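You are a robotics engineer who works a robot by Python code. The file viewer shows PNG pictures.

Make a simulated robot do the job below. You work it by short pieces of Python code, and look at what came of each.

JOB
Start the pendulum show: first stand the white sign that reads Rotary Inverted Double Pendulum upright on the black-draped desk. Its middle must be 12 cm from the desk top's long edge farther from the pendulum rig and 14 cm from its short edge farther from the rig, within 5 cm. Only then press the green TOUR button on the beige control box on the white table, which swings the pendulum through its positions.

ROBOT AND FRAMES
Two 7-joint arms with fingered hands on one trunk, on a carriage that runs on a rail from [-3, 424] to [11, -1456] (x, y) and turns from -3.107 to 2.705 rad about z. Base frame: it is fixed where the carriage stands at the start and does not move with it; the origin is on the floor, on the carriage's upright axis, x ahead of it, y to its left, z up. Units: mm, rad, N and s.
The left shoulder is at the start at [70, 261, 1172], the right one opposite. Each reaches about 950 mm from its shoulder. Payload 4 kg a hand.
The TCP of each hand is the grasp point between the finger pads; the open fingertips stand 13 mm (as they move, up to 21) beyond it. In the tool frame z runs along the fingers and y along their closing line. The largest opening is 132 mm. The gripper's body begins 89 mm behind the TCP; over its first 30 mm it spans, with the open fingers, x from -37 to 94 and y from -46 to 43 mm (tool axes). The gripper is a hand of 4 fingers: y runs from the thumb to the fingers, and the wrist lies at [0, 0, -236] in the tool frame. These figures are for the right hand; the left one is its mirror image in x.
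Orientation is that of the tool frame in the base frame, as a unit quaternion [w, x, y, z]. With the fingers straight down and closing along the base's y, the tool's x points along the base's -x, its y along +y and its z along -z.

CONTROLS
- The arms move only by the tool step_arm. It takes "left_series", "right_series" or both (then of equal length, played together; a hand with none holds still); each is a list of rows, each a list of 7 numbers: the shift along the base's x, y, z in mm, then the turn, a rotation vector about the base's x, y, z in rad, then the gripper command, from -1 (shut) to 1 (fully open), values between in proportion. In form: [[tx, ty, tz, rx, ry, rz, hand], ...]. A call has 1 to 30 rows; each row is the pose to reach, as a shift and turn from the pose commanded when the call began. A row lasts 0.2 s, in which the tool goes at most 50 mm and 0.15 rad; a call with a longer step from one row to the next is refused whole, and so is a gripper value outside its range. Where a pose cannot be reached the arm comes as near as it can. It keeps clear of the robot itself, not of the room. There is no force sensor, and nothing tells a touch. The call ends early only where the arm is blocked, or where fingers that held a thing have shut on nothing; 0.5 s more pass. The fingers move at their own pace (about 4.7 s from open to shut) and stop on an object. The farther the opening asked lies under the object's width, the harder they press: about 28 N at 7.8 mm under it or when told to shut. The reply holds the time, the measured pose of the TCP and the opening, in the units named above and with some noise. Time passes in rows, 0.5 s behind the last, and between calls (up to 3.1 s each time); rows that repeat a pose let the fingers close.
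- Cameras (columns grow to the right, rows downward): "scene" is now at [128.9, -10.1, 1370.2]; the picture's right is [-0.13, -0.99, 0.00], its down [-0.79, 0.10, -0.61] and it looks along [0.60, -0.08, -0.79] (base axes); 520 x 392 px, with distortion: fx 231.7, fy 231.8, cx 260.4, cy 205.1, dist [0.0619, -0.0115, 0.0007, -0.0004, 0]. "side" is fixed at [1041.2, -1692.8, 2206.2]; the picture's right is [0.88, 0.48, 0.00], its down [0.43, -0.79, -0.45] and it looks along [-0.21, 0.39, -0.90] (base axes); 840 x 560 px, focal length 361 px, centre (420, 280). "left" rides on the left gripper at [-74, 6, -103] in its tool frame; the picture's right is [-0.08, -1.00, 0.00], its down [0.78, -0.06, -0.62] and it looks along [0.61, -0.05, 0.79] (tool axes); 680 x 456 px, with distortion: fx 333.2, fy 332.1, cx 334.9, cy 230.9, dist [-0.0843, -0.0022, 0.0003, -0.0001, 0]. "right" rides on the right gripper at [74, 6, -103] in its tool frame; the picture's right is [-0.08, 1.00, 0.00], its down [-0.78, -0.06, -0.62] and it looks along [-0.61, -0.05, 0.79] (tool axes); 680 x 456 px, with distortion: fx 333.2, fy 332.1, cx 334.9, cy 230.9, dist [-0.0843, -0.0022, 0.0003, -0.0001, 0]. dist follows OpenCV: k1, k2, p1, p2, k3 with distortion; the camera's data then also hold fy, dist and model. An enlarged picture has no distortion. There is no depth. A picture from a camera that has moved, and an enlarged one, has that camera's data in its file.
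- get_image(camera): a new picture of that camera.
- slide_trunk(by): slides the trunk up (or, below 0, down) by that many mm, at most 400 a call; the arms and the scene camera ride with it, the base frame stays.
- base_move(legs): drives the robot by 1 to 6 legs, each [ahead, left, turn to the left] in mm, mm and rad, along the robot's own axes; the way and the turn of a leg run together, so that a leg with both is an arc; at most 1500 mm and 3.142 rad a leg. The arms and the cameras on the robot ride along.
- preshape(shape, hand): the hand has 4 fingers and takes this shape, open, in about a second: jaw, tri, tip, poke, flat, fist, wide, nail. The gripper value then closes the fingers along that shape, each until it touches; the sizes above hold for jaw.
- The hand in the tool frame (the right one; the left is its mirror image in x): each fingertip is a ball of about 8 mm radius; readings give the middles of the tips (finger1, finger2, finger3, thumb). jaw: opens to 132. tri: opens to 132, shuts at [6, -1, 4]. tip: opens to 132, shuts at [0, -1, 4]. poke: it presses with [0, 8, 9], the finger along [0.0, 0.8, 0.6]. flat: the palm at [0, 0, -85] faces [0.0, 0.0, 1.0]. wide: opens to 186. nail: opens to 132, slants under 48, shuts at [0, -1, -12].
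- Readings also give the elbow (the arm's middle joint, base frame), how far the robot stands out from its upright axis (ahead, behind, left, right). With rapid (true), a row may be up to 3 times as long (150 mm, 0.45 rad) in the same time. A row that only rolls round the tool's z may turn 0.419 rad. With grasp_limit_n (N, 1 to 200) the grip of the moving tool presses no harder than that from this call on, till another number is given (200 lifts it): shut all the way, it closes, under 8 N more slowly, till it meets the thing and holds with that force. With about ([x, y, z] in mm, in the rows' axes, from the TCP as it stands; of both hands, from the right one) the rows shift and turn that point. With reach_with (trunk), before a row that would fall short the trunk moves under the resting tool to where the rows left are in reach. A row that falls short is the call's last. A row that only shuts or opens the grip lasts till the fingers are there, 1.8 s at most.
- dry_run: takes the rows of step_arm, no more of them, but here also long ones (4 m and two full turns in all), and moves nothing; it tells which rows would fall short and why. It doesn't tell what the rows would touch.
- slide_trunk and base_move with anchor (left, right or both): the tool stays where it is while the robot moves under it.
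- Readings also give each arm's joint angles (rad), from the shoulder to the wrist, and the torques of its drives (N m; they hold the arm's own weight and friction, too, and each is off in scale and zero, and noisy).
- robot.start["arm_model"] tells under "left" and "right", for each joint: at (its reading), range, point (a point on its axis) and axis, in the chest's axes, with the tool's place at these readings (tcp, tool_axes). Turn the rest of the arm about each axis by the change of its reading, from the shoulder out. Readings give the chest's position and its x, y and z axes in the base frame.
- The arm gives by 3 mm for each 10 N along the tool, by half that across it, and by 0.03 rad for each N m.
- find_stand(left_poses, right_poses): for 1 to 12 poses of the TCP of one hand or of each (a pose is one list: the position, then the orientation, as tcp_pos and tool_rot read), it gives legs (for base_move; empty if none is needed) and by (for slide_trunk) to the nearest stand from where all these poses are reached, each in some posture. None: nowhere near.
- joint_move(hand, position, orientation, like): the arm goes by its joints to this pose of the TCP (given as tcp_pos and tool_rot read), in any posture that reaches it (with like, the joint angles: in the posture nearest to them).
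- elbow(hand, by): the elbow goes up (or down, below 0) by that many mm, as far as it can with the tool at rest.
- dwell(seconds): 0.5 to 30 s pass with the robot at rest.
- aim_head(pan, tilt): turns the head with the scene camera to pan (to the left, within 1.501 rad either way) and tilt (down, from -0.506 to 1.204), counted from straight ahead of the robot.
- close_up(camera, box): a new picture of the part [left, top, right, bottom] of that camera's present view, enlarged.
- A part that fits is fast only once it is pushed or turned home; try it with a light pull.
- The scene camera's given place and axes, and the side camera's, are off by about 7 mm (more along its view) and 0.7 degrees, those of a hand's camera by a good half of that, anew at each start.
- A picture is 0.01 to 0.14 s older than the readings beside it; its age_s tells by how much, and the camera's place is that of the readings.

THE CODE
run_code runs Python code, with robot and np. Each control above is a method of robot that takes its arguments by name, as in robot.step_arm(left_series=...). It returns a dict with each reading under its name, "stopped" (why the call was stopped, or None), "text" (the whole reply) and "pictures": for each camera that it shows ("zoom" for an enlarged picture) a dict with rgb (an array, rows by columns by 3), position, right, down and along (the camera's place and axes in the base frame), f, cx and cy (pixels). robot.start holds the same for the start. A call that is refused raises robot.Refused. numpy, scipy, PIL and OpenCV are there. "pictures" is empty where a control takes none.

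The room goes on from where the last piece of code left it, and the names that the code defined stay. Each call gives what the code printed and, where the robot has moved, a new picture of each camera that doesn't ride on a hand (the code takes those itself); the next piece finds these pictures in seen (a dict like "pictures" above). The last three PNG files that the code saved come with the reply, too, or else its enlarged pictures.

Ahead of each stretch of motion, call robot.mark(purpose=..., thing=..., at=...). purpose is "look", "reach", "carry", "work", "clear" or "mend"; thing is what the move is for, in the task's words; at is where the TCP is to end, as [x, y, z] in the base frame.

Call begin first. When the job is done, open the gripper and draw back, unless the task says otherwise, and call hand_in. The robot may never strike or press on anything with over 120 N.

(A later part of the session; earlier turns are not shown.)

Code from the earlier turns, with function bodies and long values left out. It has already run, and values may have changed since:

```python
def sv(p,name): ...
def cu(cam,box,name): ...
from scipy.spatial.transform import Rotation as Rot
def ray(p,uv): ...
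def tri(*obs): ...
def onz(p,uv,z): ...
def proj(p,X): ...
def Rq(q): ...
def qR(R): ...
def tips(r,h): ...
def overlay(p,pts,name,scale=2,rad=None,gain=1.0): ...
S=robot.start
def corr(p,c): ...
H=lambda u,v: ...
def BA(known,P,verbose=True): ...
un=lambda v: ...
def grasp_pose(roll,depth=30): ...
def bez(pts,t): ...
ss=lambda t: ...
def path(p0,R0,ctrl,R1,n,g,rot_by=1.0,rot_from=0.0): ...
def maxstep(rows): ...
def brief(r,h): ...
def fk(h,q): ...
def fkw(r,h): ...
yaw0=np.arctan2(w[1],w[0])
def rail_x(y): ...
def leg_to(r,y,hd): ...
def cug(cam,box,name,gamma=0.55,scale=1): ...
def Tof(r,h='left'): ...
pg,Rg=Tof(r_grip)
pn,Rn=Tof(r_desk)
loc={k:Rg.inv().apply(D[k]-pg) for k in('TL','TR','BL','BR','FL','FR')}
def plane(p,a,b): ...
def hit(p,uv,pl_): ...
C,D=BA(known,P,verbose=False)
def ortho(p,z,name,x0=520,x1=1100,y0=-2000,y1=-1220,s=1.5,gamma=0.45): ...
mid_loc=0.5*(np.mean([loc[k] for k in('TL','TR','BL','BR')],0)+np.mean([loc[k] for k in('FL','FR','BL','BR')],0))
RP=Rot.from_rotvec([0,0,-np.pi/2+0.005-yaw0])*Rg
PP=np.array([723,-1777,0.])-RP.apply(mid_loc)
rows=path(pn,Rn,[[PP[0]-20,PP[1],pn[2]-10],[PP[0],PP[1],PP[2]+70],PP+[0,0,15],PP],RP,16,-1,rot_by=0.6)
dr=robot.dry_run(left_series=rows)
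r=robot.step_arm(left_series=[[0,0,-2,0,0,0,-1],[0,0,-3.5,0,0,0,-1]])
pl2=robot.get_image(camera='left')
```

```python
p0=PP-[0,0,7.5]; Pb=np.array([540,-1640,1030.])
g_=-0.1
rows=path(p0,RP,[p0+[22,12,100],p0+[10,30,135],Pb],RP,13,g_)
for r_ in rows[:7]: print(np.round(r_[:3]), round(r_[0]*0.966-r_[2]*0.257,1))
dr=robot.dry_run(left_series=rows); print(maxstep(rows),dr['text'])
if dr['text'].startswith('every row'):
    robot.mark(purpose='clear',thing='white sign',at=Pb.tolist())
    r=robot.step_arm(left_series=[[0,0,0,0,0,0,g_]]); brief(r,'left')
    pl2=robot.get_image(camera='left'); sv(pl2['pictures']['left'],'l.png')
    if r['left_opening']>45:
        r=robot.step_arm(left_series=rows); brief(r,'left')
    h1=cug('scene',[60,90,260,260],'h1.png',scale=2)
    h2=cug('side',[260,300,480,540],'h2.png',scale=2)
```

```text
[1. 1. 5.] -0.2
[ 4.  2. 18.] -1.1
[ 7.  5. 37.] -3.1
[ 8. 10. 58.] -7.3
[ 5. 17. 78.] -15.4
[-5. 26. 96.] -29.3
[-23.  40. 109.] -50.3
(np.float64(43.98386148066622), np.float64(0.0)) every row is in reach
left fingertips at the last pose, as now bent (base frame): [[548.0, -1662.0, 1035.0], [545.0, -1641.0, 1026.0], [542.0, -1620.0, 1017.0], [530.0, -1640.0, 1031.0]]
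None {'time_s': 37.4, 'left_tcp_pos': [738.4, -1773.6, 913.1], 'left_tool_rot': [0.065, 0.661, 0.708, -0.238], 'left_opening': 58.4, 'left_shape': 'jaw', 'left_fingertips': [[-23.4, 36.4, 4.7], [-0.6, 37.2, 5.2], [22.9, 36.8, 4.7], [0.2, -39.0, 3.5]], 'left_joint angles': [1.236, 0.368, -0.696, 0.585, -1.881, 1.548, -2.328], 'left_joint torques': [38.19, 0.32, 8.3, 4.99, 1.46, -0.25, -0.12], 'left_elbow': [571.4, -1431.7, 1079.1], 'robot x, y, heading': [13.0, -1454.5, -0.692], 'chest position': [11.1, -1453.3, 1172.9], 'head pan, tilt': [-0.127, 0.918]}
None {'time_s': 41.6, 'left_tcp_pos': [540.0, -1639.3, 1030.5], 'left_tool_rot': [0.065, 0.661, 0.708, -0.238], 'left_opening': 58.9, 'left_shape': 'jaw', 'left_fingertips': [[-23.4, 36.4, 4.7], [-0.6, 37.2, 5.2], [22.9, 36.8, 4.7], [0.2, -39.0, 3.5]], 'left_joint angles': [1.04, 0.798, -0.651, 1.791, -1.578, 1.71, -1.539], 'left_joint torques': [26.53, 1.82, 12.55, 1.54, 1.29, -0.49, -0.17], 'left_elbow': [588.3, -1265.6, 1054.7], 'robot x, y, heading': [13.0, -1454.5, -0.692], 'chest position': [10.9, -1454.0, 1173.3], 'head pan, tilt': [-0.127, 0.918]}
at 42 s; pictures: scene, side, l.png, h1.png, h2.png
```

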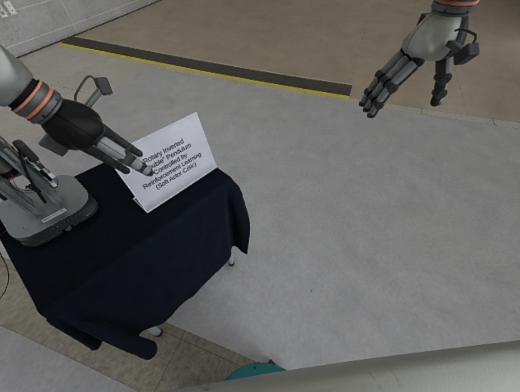

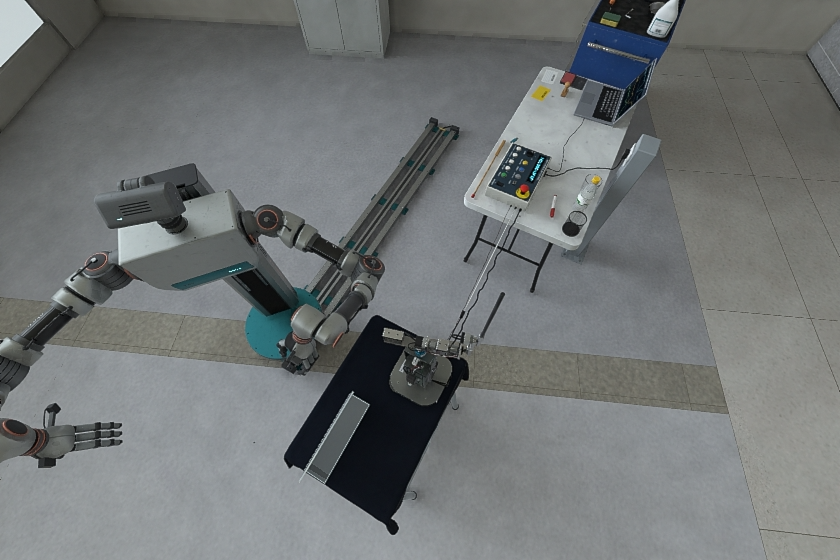

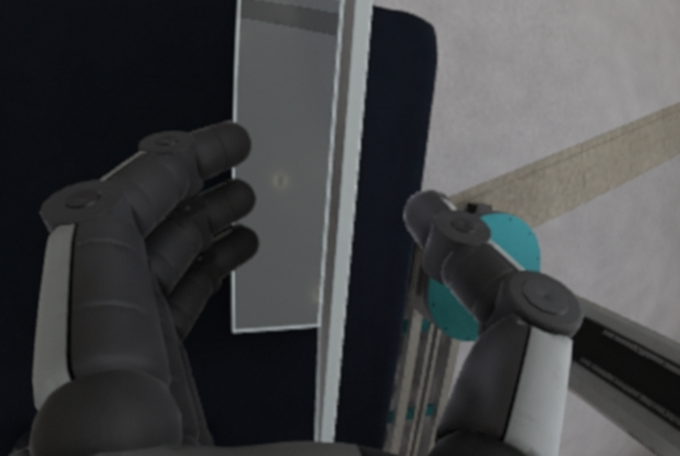

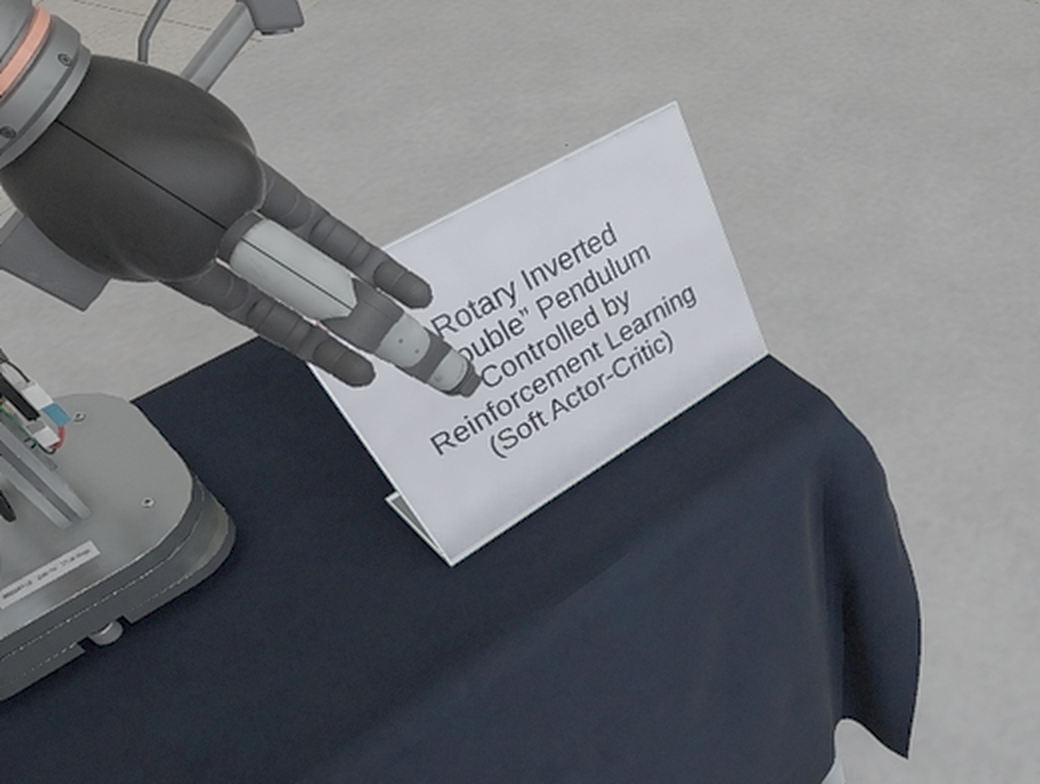

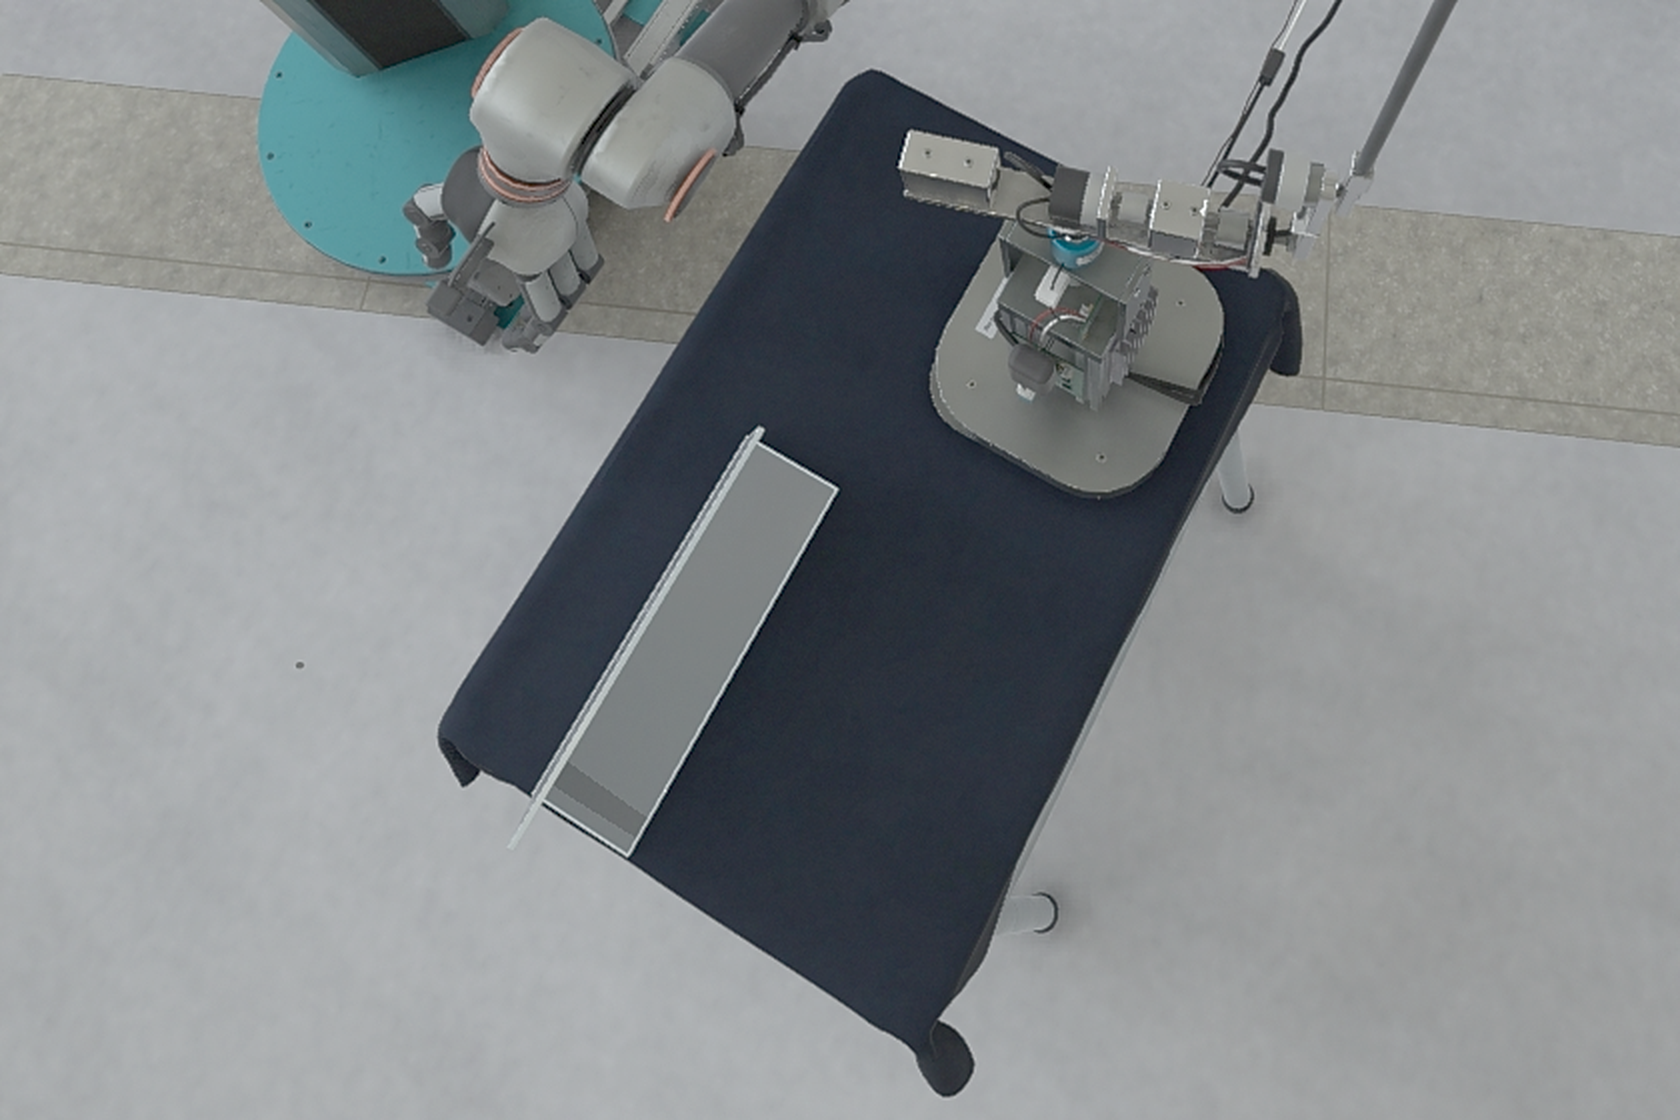

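```python
h2c=corr(h2,C['side']);h1c=corr(h1,C['scene'])
ft=np.array([onz(h2c,H(*uv),744) for uv in[(758,440),(838,488),(629,855),(533,795)]]);m=ft.mean(0)
le=onz(h2c,H(540,560),744);se=onz(h2c,H(700,902),744)
print(ft,m,'from cloth outline',m[0]-le[0],m[1]-se[1],'top corner',tri((h1c,H(676,101)),(h2c,H(511,848))))
if abs(m[0]-le[0]-132)<20 and abs(m[1]-se[1]-150)<20:
    robot.mark(purpose='reach',thing='green TOUR button',at=[574,-530,1100])
    r=robot.base_move(legs=[leg_to(r,-160,0.0)]); print(r['text'])
    r=robot.preshape(shape='poke',hand='right'); brief(r,'right')
    pr=robot.get_image(camera='right')['pictures']['right']; sv(pr,'r.png')
    i1=cug('scene',[350,20,470,130],'i1.png',gamma=0.7,scale=2)
    u,v=proj(S['pictures']['side'],r['right_tcp_pos'])
    i2=cug('side',[int(u-70),int(v-55),int(u+70),int(v+40)],'i2.png',gamma=0.7)
```

```text
[[  694.737 -1625.456   744.   ]
 [  773.962 -1625.579   744.   ]
 [  777.15  -1925.775   744.   ]
 [  688.961 -1928.478   744.   ]] [  733.702 -1776.322   744.   ] from cloth outline 142.2642096215991 148.90887129899806 top corner (array([  744.398, -1926.509,   946.805]), [0.2, 0.2])
time_s: 48.5
left_tcp_pos: [521.6, 43.5, 1031.3]
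left_tool_rot: [0.145, 0.371, 0.895, -0.2]
left_opening: 58.9
left_shape: jaw
left_fingertips: [[-23.4, 36.4, 4.7], [-0.6, 37.2, 5.2], [22.9, 36.8, 4.7], [0.2, -39.0, 3.5]]
left_joint angles: [1.04, 0.796, -0.651, 1.787, -1.576, 1.71, -1.541]
left_joint torques: [26.38, 1.74, 12.67, 2.04, 1.12, -0.44, -0.06]
left_elbow: [310.9, 358.6, 1053.4]
right_tcp_pos: [580.2, -524.3, 1099.7]
right_tool_rot: [0.0, -0.01, 1.0, -0.001]
right_opening: 132.0
right_shape: jaw
right_fingertips: [[22.9, 73.7, 5.5], [-0.3, 73.8, 4.2], [-22.8, 73.9, 4.6], [0.3, -75.2, 3.3]]
right_joint angles: [1.627, 0.915, -1.178, 1.389, -1.618, 2.007, 2.04]
right_joint torques: [18.76, -0.52, 6.82, -0.36, 0.71, -0.37, -0.12]
right_elbow: [331.9, -692.9, 1197.4]
trunk travel left (down, up): [-650.0, 290.0]
robot x, y, heading: [0.4, -167.9, 0.023]
stands out: [654.0, 219.0, 799.0, 1504.0]
chest position: [1.6, -163.4, 1172.6]
chest axes: [[0.9998, 0.0218, 0.0001], [-0.0218, 0.9998, 0.0005], [-0.0001, -0.0005, 1.0]]
head pan, tilt: [-0.127, 0.918]
cut short: leg 1
None {'time_s': 50.1, 'right_tcp_pos': [581.4, -523.7, 1099.5], 'right_tool_rot': [0.0, -0.01, 1.0, -0.001], 'right_opening': 0.0, 'right_shape': 'poke', 'right_fingertips': [[22.8, 9.6, -32.4], [0.6, 13.1, -28.3], [-22.8, 9.5, -31.9], [-0.2, 1.1, 4.3]], 'right_joint angles': [1.627, 0.915, -1.178, 1.389, -1.618, 2.007, 2.04], 'right_joint torques': [19.48, -0.75, 7.08, -0.49, 0.68, -0.31, -0.1], 'right_elbow': [331.9, -692.9, 1197.4], 'robot x, y, heading': [0.4, -167.7, 0.025], 'chest position': [0.5, -164.1, 1172.5], 'head pan, tilt': [-0.127, 0.918]}
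at 51 s; pictures: scene, side, r.png, i1.png, i2.png
```

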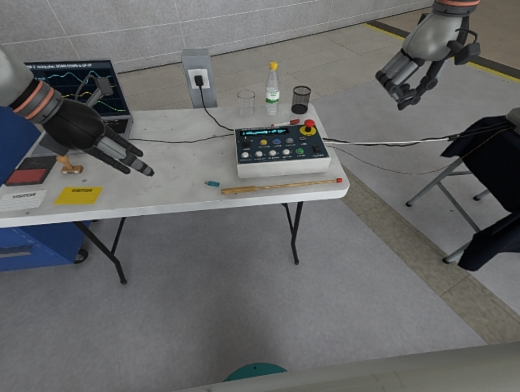

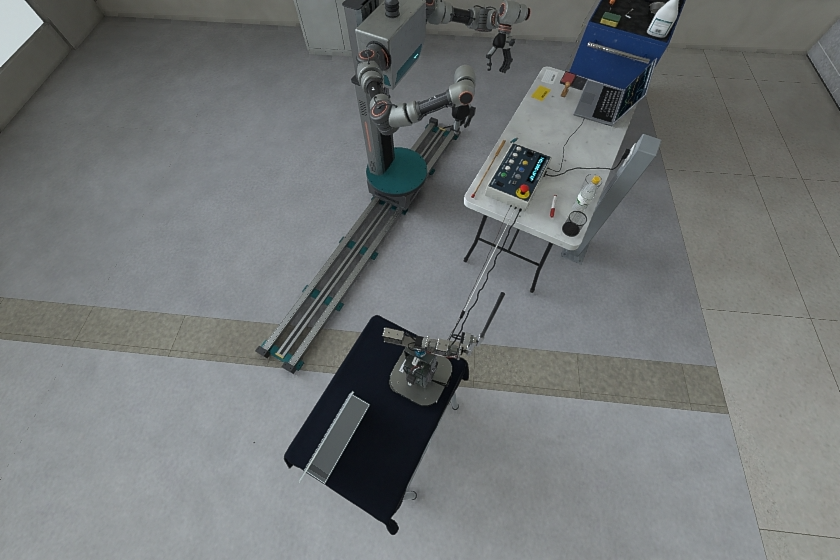

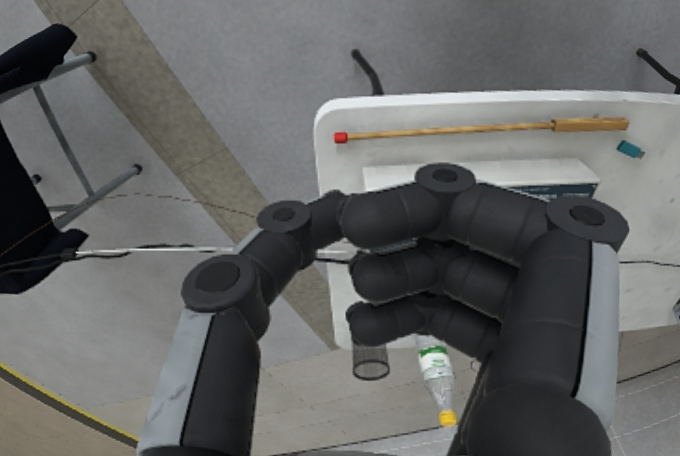

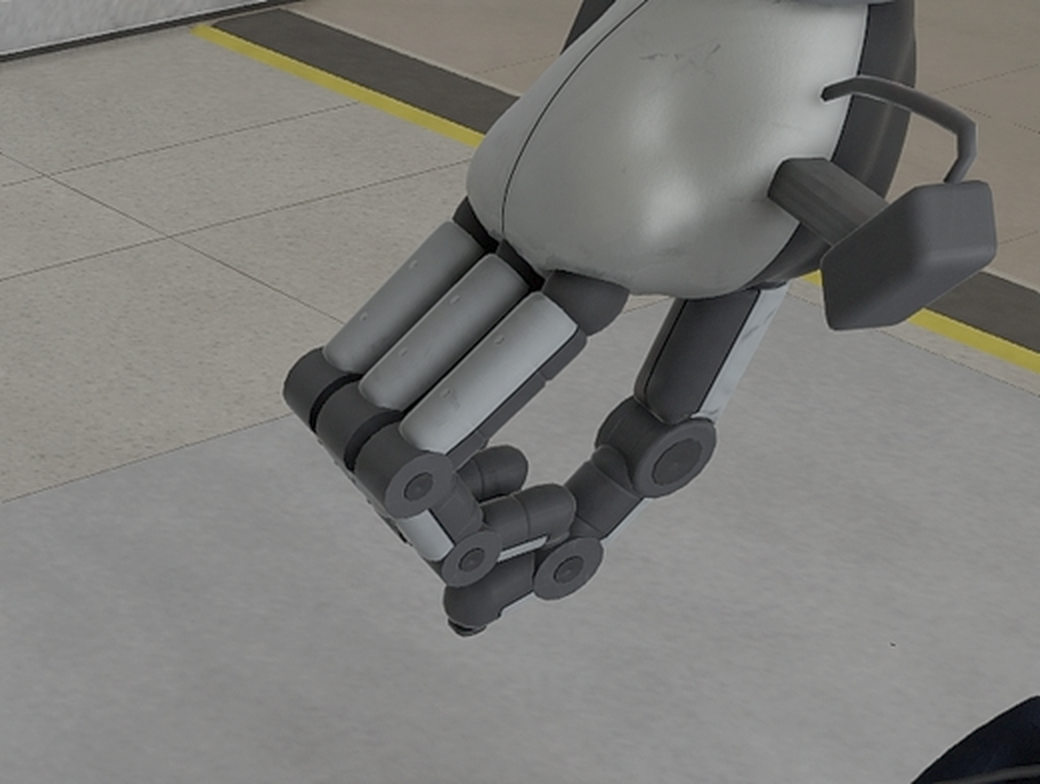

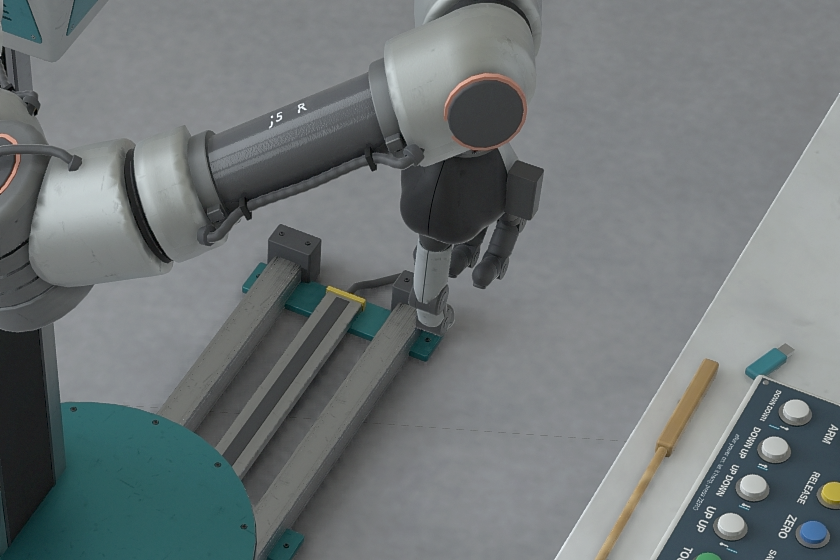

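```python
B=D['green'].copy()
pr0,Rr0=Tof(r,'right')
RB=Rot.from_rotvec([0,-np.radians(16),0])*Rq([0,0,1,0]); print(RB.apply([0,0,1]))
ball=np.array([0,2.0,4.3])
PH=B+[0,0,8.5+20]-RB.apply(ball)
rows=path(pr0,Rr0,[[PH[0]-40,PH[1]-25,1010],PH+[0,0,70],PH],RB,15,-1,rot_by=0.7)
dr=robot.dry_run(right_series=rows); print(PH,maxstep(rows),dr['text'])
if dr['text'].startswith('every row') and maxstep(rows)[0]<50:
    robot.mark(purpose='reach',thing='green TOUR button',at=PH.tolist())
    r=robot.step_arm(right_series=rows); brief(r,'right')
    j0=cug('right',[230,110,480,290],'j0.png',gamma=0.7)
    sc=robot.get_image(camera='scene')['pictures']['scene']; u,v=proj(corr(sc,C['scene']),B)
    j1=cug('scene',[int(u-44),int(v-38),int(u+44),int(v+28)],'j1.png',gamma=0.7,scale=2)
    j2=cug('side',[465,135,575,215],'j2.png',gamma=0.7)
```

```text
[ 0.276  0.    -0.961]
[ 788.053 -387.934  855.814] (np.float64(41.15141195387716), np.float64(0.03978414819332612)) every row is in reach
right fingertips at the last pose, as now bent (base frame): [[756.0, -377.0, 882.0], [778.0, -376.0, 889.0], [800.0, -377.0, 895.0], [788.0, -389.0, 854.0]]
None {'time_s': 54.1, 'right_tcp_pos': [786.8, -388.4, 856.8], 'right_tool_rot': [0.139, -0.001, 0.99, 0.0], 'right_opening': 0.0, 'right_shape': 'poke', 'right_fingertips': [[22.2, 11.1, -33.1], [-0.4, 10.6, -32.8], [-23.6, 11.2, -33.1], [-0.6, -0.2, 4.3]], 'right_joint angles': [1.389, 0.419, -1.401, 0.775, -1.857, 1.26, 1.955], 'right_joint torques': [25.88, 1.56, 5.63, 1.56, 0.67, -0.55, -0.09], 'right_elbow': [425.0, -539.9, 1111.4], 'robot x, y, heading': [0.4, -167.7, 0.025], 'chest position': [0.5, -164.1, 1172.2], 'head pan, tilt': [-0.127, 0.918]}
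at 54 s; pictures: scene, side, j0.png, j1.png, j2.png
```

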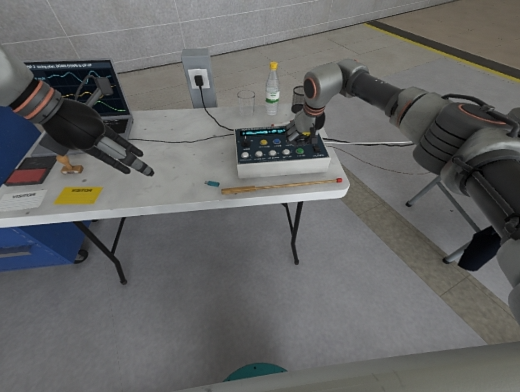

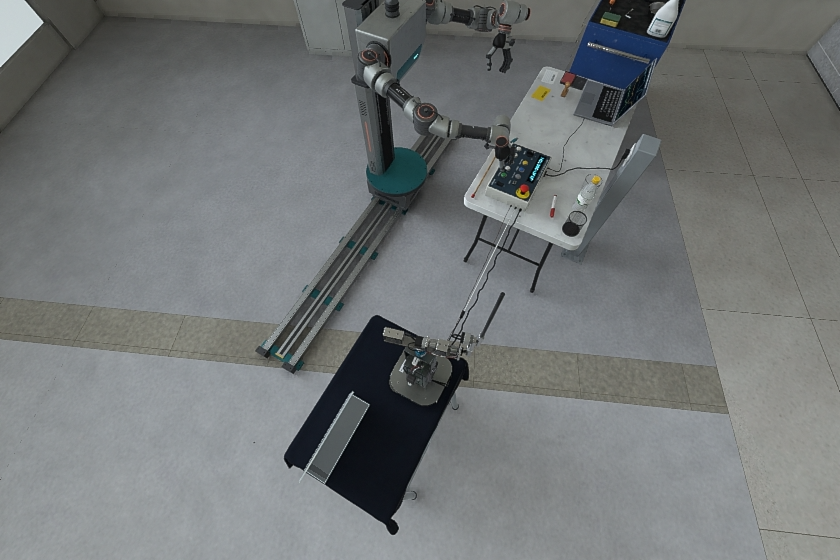

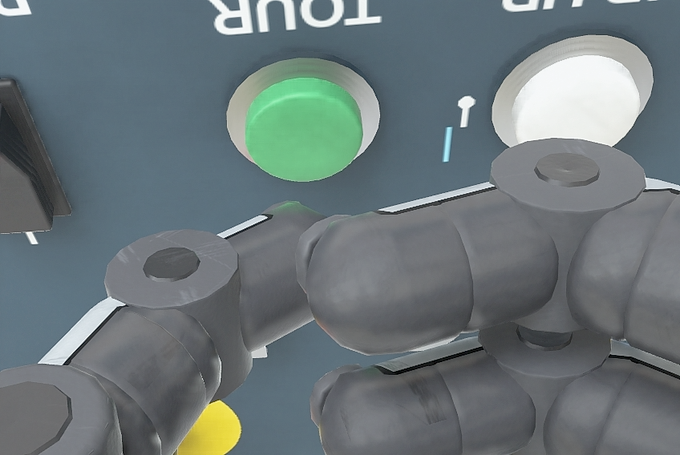

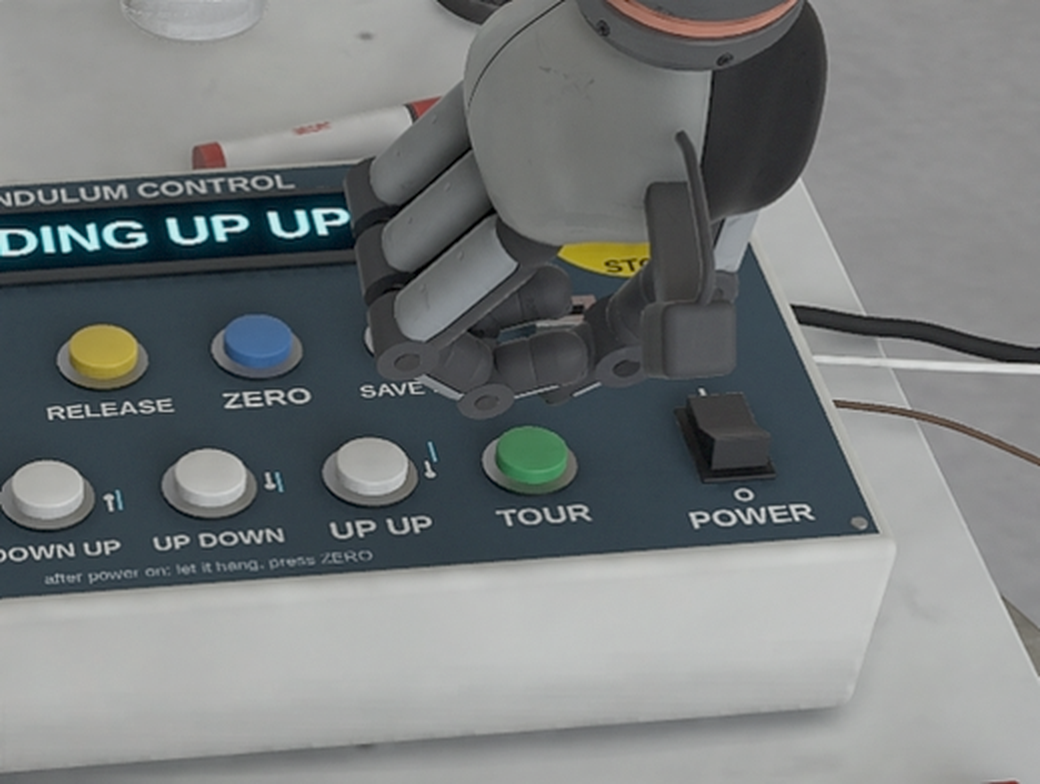

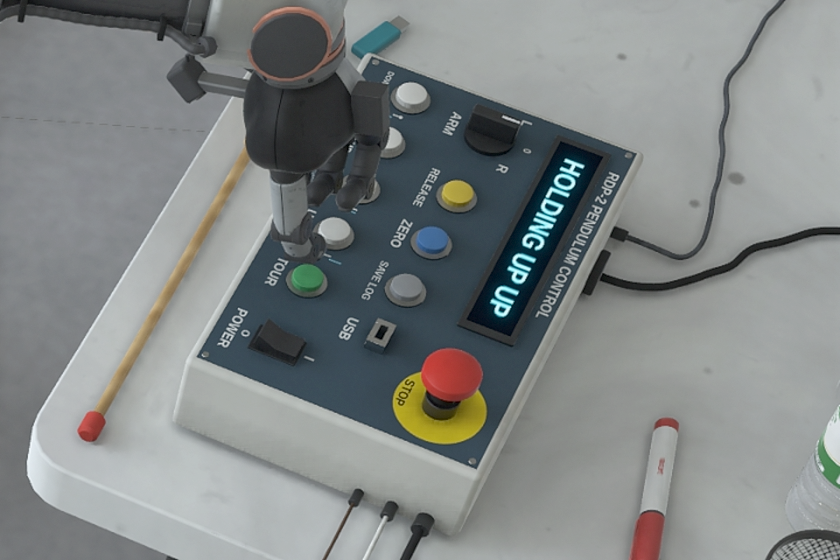

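```python
r_hov=r
for p in (j0,corr(j0,C['right'])):
    print(proj(p,B),onz(p,(304,134),B[2]),onz(p,(578,108),B[2]),[proj(p,t) for t in tips(r,'right')])
print(tips(r,'right'))
j1c=corr(j1,C['scene']);j2c=corr(j2,C['side'])
print(2*proj(j1c,B),2*proj(j1c,tips(r,'right')[3]),proj(j2c,B),proj(j2c,tips(r,'right')[3]))
print(tri((corr(j0,C['right']),(304,134)),(j1c,H(531,451)),(j2c,(307,276))))
```

```text
[308.709 132.048] [ 789.637 -386.812  823.18 ] [ 787.95  -338.342  823.18 ] [array([394.361, 274.716]), array([389.365, 423.742]), array([393.964, 541.68 ]), array([298.256, 257.706])]
[303.084 125.576] [ 791.312 -385.885  823.18 ] [ 789.402 -335.902  823.18 ] [array([379.785, 259.068]), array([376.714, 404.975]), array([382.452, 521.441]), array([291.561, 247.164])]
[[ 756.321 -377.353  882.504]
 [ 778.131 -377.808  888.439]
 [ 800.35  -377.162  895.116]
 [ 788.561 -388.598  852.832]]
[531.689 451.42 ] [554.751 372.761] [306.435 276.354] [312.524 248.662]
(array([ 789.854, -385.849,  823.672]), [0.8, 0.6, 0.2])
at 54 s; pictures: none, as the robot has not moved
```

```python
def disp():
    p=robot.close_up(camera='side',box=[465,135,575,215])['pictures']['zoom']; a=np.asarray(p['rgb']).astype(int)[140:340,465:605]
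    return p,(a[...,2]>170)&(a[...,1]>170)
_,m0=disp()
dP=np.array([1.0,1.0,-27.0])
robot.mark(purpose='work',thing='green TOUR button',at=(PH+dP).tolist())
r=robot.step_arm(right_series=[[dP[0]*min(1,z/10),dP[1]*min(1,z/10),-z,0,0,0,-1] for z in (4,10,16,21,24.5,27)]); brief(r,'right')
p_,m1=disp(); sv(p_,'k0.png'); ch=(m0^m1).sum()/m0.sum(); print('display change',ch)
if ch>0.5:
    PE=np.array([620,-420,1020.]); p0=PH+dP
    robot.mark(purpose='clear',thing='green TOUR button',at=PE.tolist())
    r=robot.step_arm(right_series=path(p0,RB,[p0+[0,0,110],p0+[-60,-12,170],PE],RB,11,-1)); brief(r,'right')
    p_,_=disp(); sv(p_,'k1.png')
else:
    cug('right',[230,110,480,290],'k1.png',gamma=0.7)
k2=cug('side',[260,260,560,540],'k2.png',gamma=0.7)
```

```text
None {'time_s': 56.1, 'right_tcp_pos': [787.7, -387.0, 834.5], 'right_tool_rot': [0.141, -0.002, 0.99, 0.0], 'right_opening': 0.0, 'right_shape': 'poke', 'right_fingertips': [[22.2, 11.1, -33.1], [-0.4, 10.6, -32.8], [-23.6, 11.2, -33.1], [0.1, 2.2, 3.3]], 'right_joint angles': [1.358, 0.401, -1.401, 0.737, -1.864, 1.22, 1.939], 'right_joint torques': [21.51, -0.24, 3.7, 1.72, 0.7, -0.35, -0.06], 'right_elbow': [428.3, -531.0, 1097.8], 'robot x, y, heading': [0.4, -167.7, 0.023], 'chest position': [0.0, -163.2, 1171.4], 'head pan, tilt': [-0.127, 0.918]}
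display change 1.1361470388019062
None {'time_s': 59.6, 'right_tcp_pos': [618.7, -419.4, 1023.1], 'right_tool_rot': [0.141, -0.002, 0.99, 0.0], 'right_opening': 0.0, 'right_shape': 'poke', 'right_fingertips': [[22.2, 11.1, -33.1], [-0.4, 10.6, -32.8], [-23.6, 11.2, -33.1], [0.0, -0.7, 5.1]], 'right_joint angles': [1.6, 0.846, -1.363, 1.625, -1.74, 1.602, 2.347], 'right_joint torques': [19.65, -0.91, 8.02, -1.9, 0.61, -0.43, -0.15], 'right_elbow': [353.0, -674.9, 1185.4], 'robot x, y, heading': [0.4, -167.7, 0.025], 'chest position': [0.7, -163.5, 1172.4], 'head pan, tilt': [-0.127, 0.918]}
at 61 s; pictures: scene, side, k0.png, k1.png, k2.png
```

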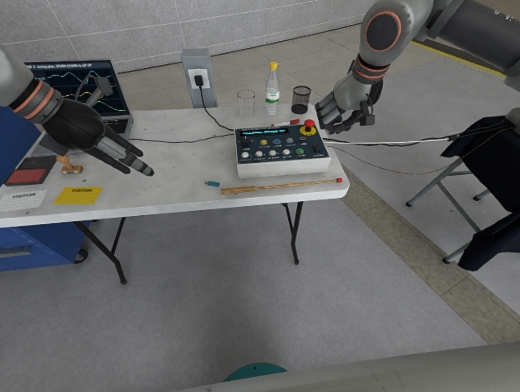

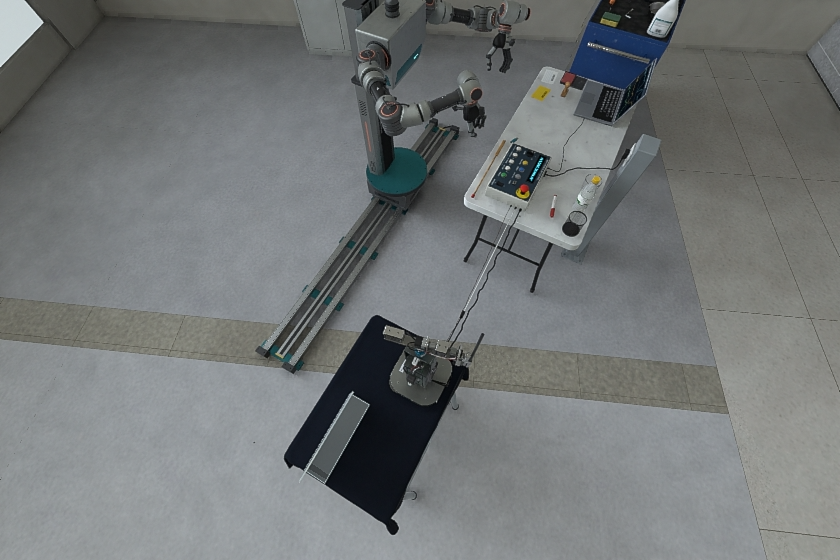

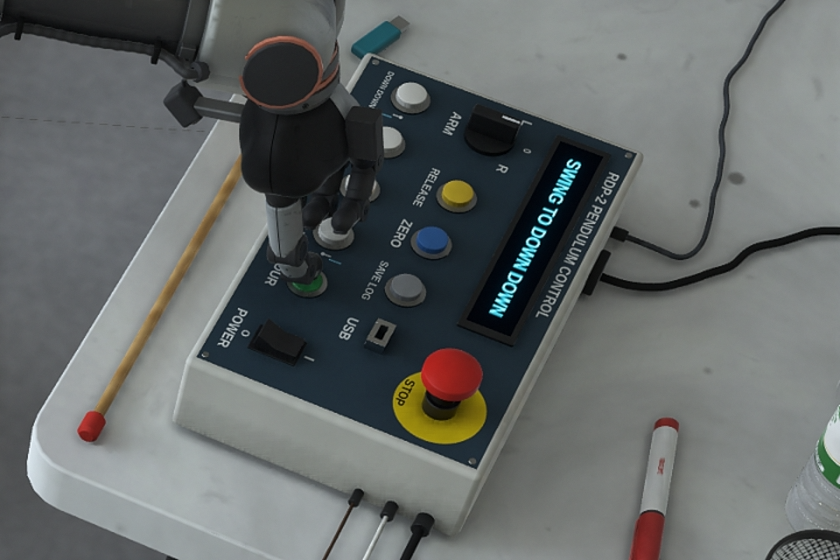

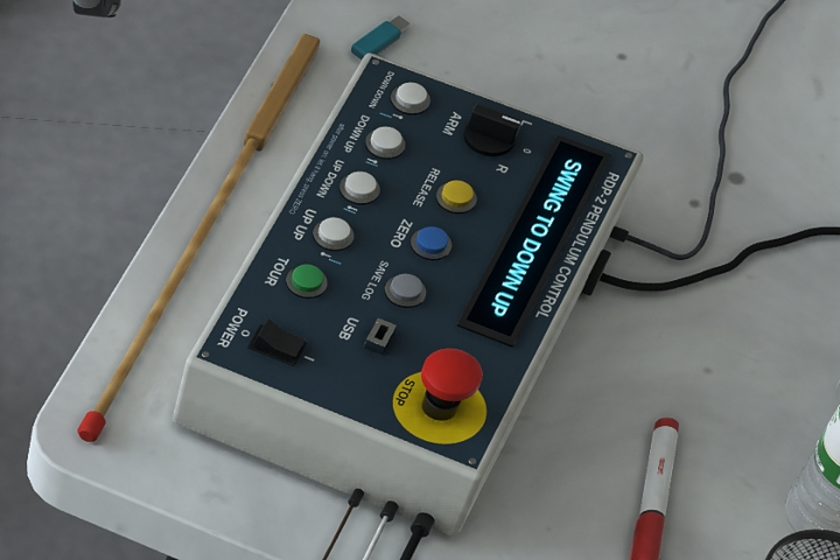

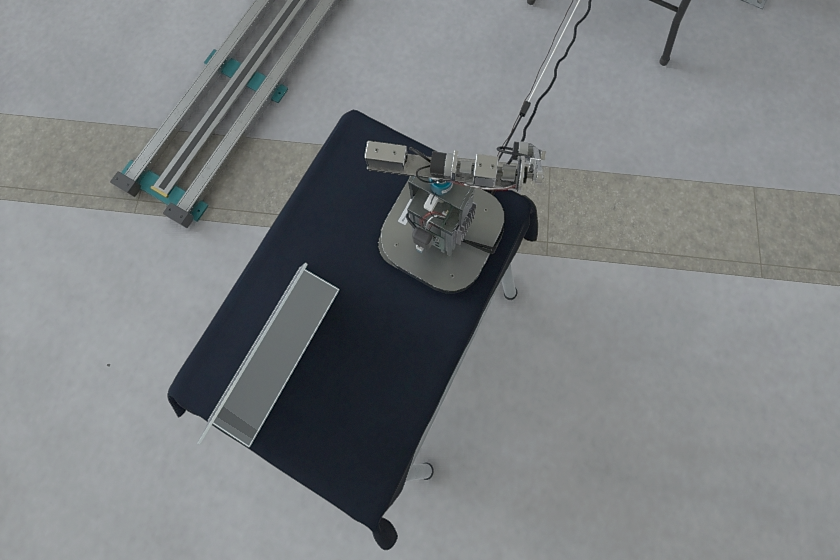

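```python
robot.mark(purpose='clear',thing='green TOUR button',at=PE.tolist())
r=robot.preshape(shape='jaw',hand='right'); print(r['right_opening'],r['left_opening'])
r=robot.dwell(seconds=8)
p_,_=disp(); sv(p_,'k1.png')
k2=cug('side',[260,260,560,540],'k2.png',gamma=0.7)
```

```text
129.6 58.9
at 72 s; pictures: scene, side, k1.png, k2.png
```

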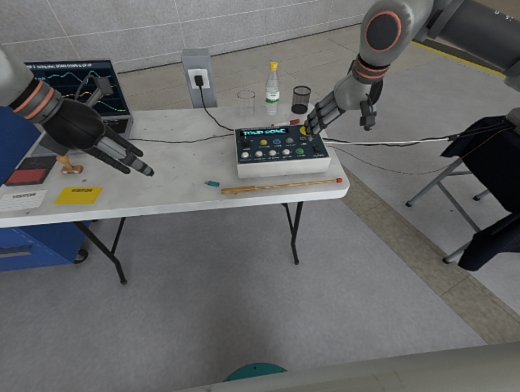

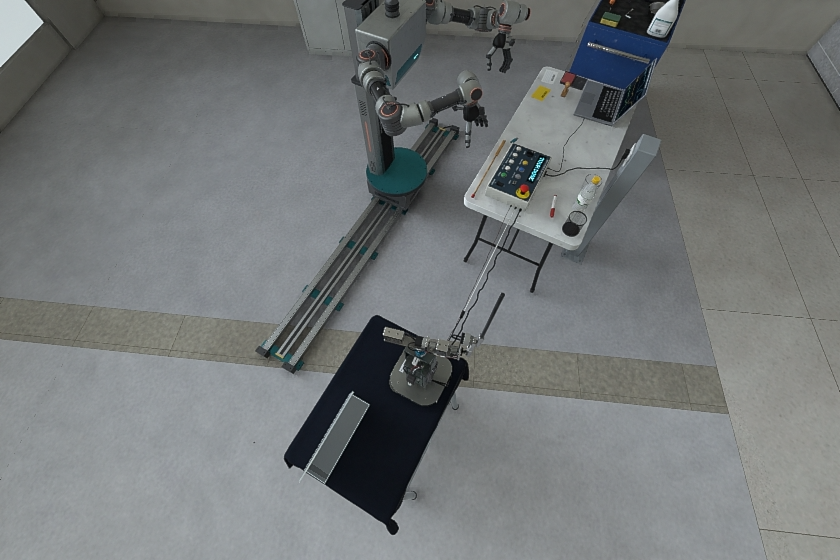

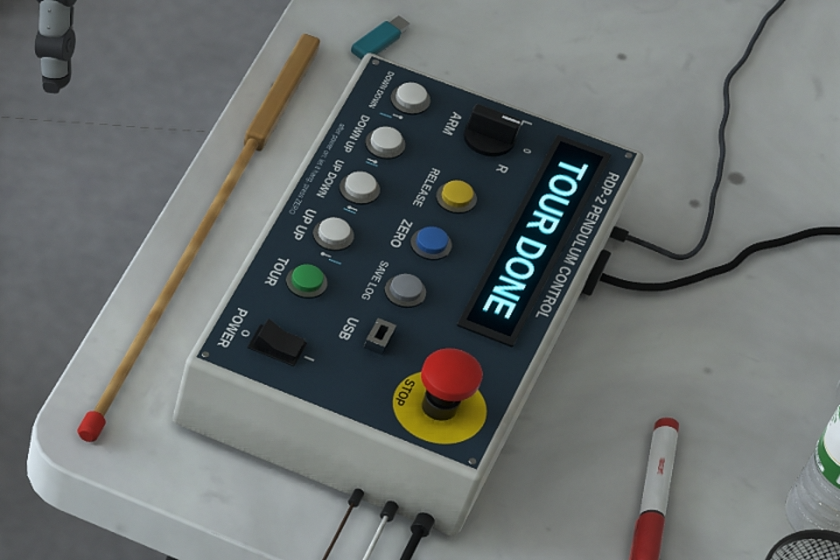

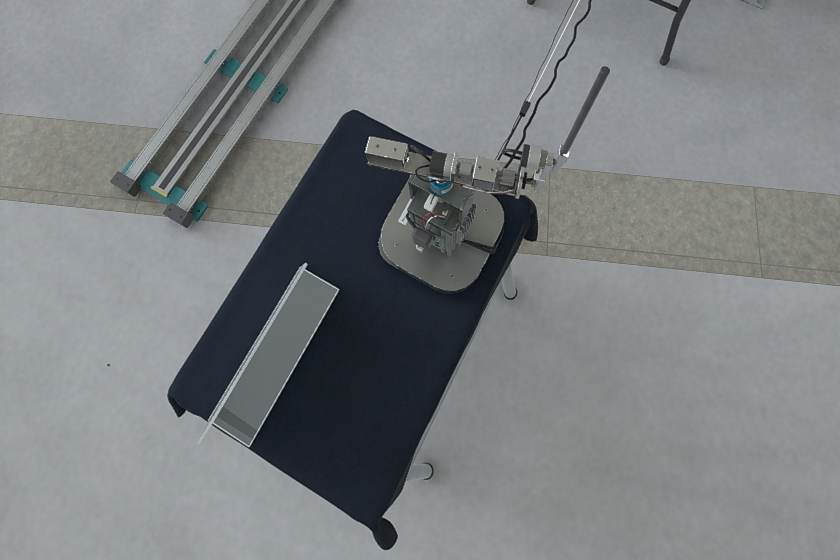

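Request:
hand_in()

```text
Handed in.
```

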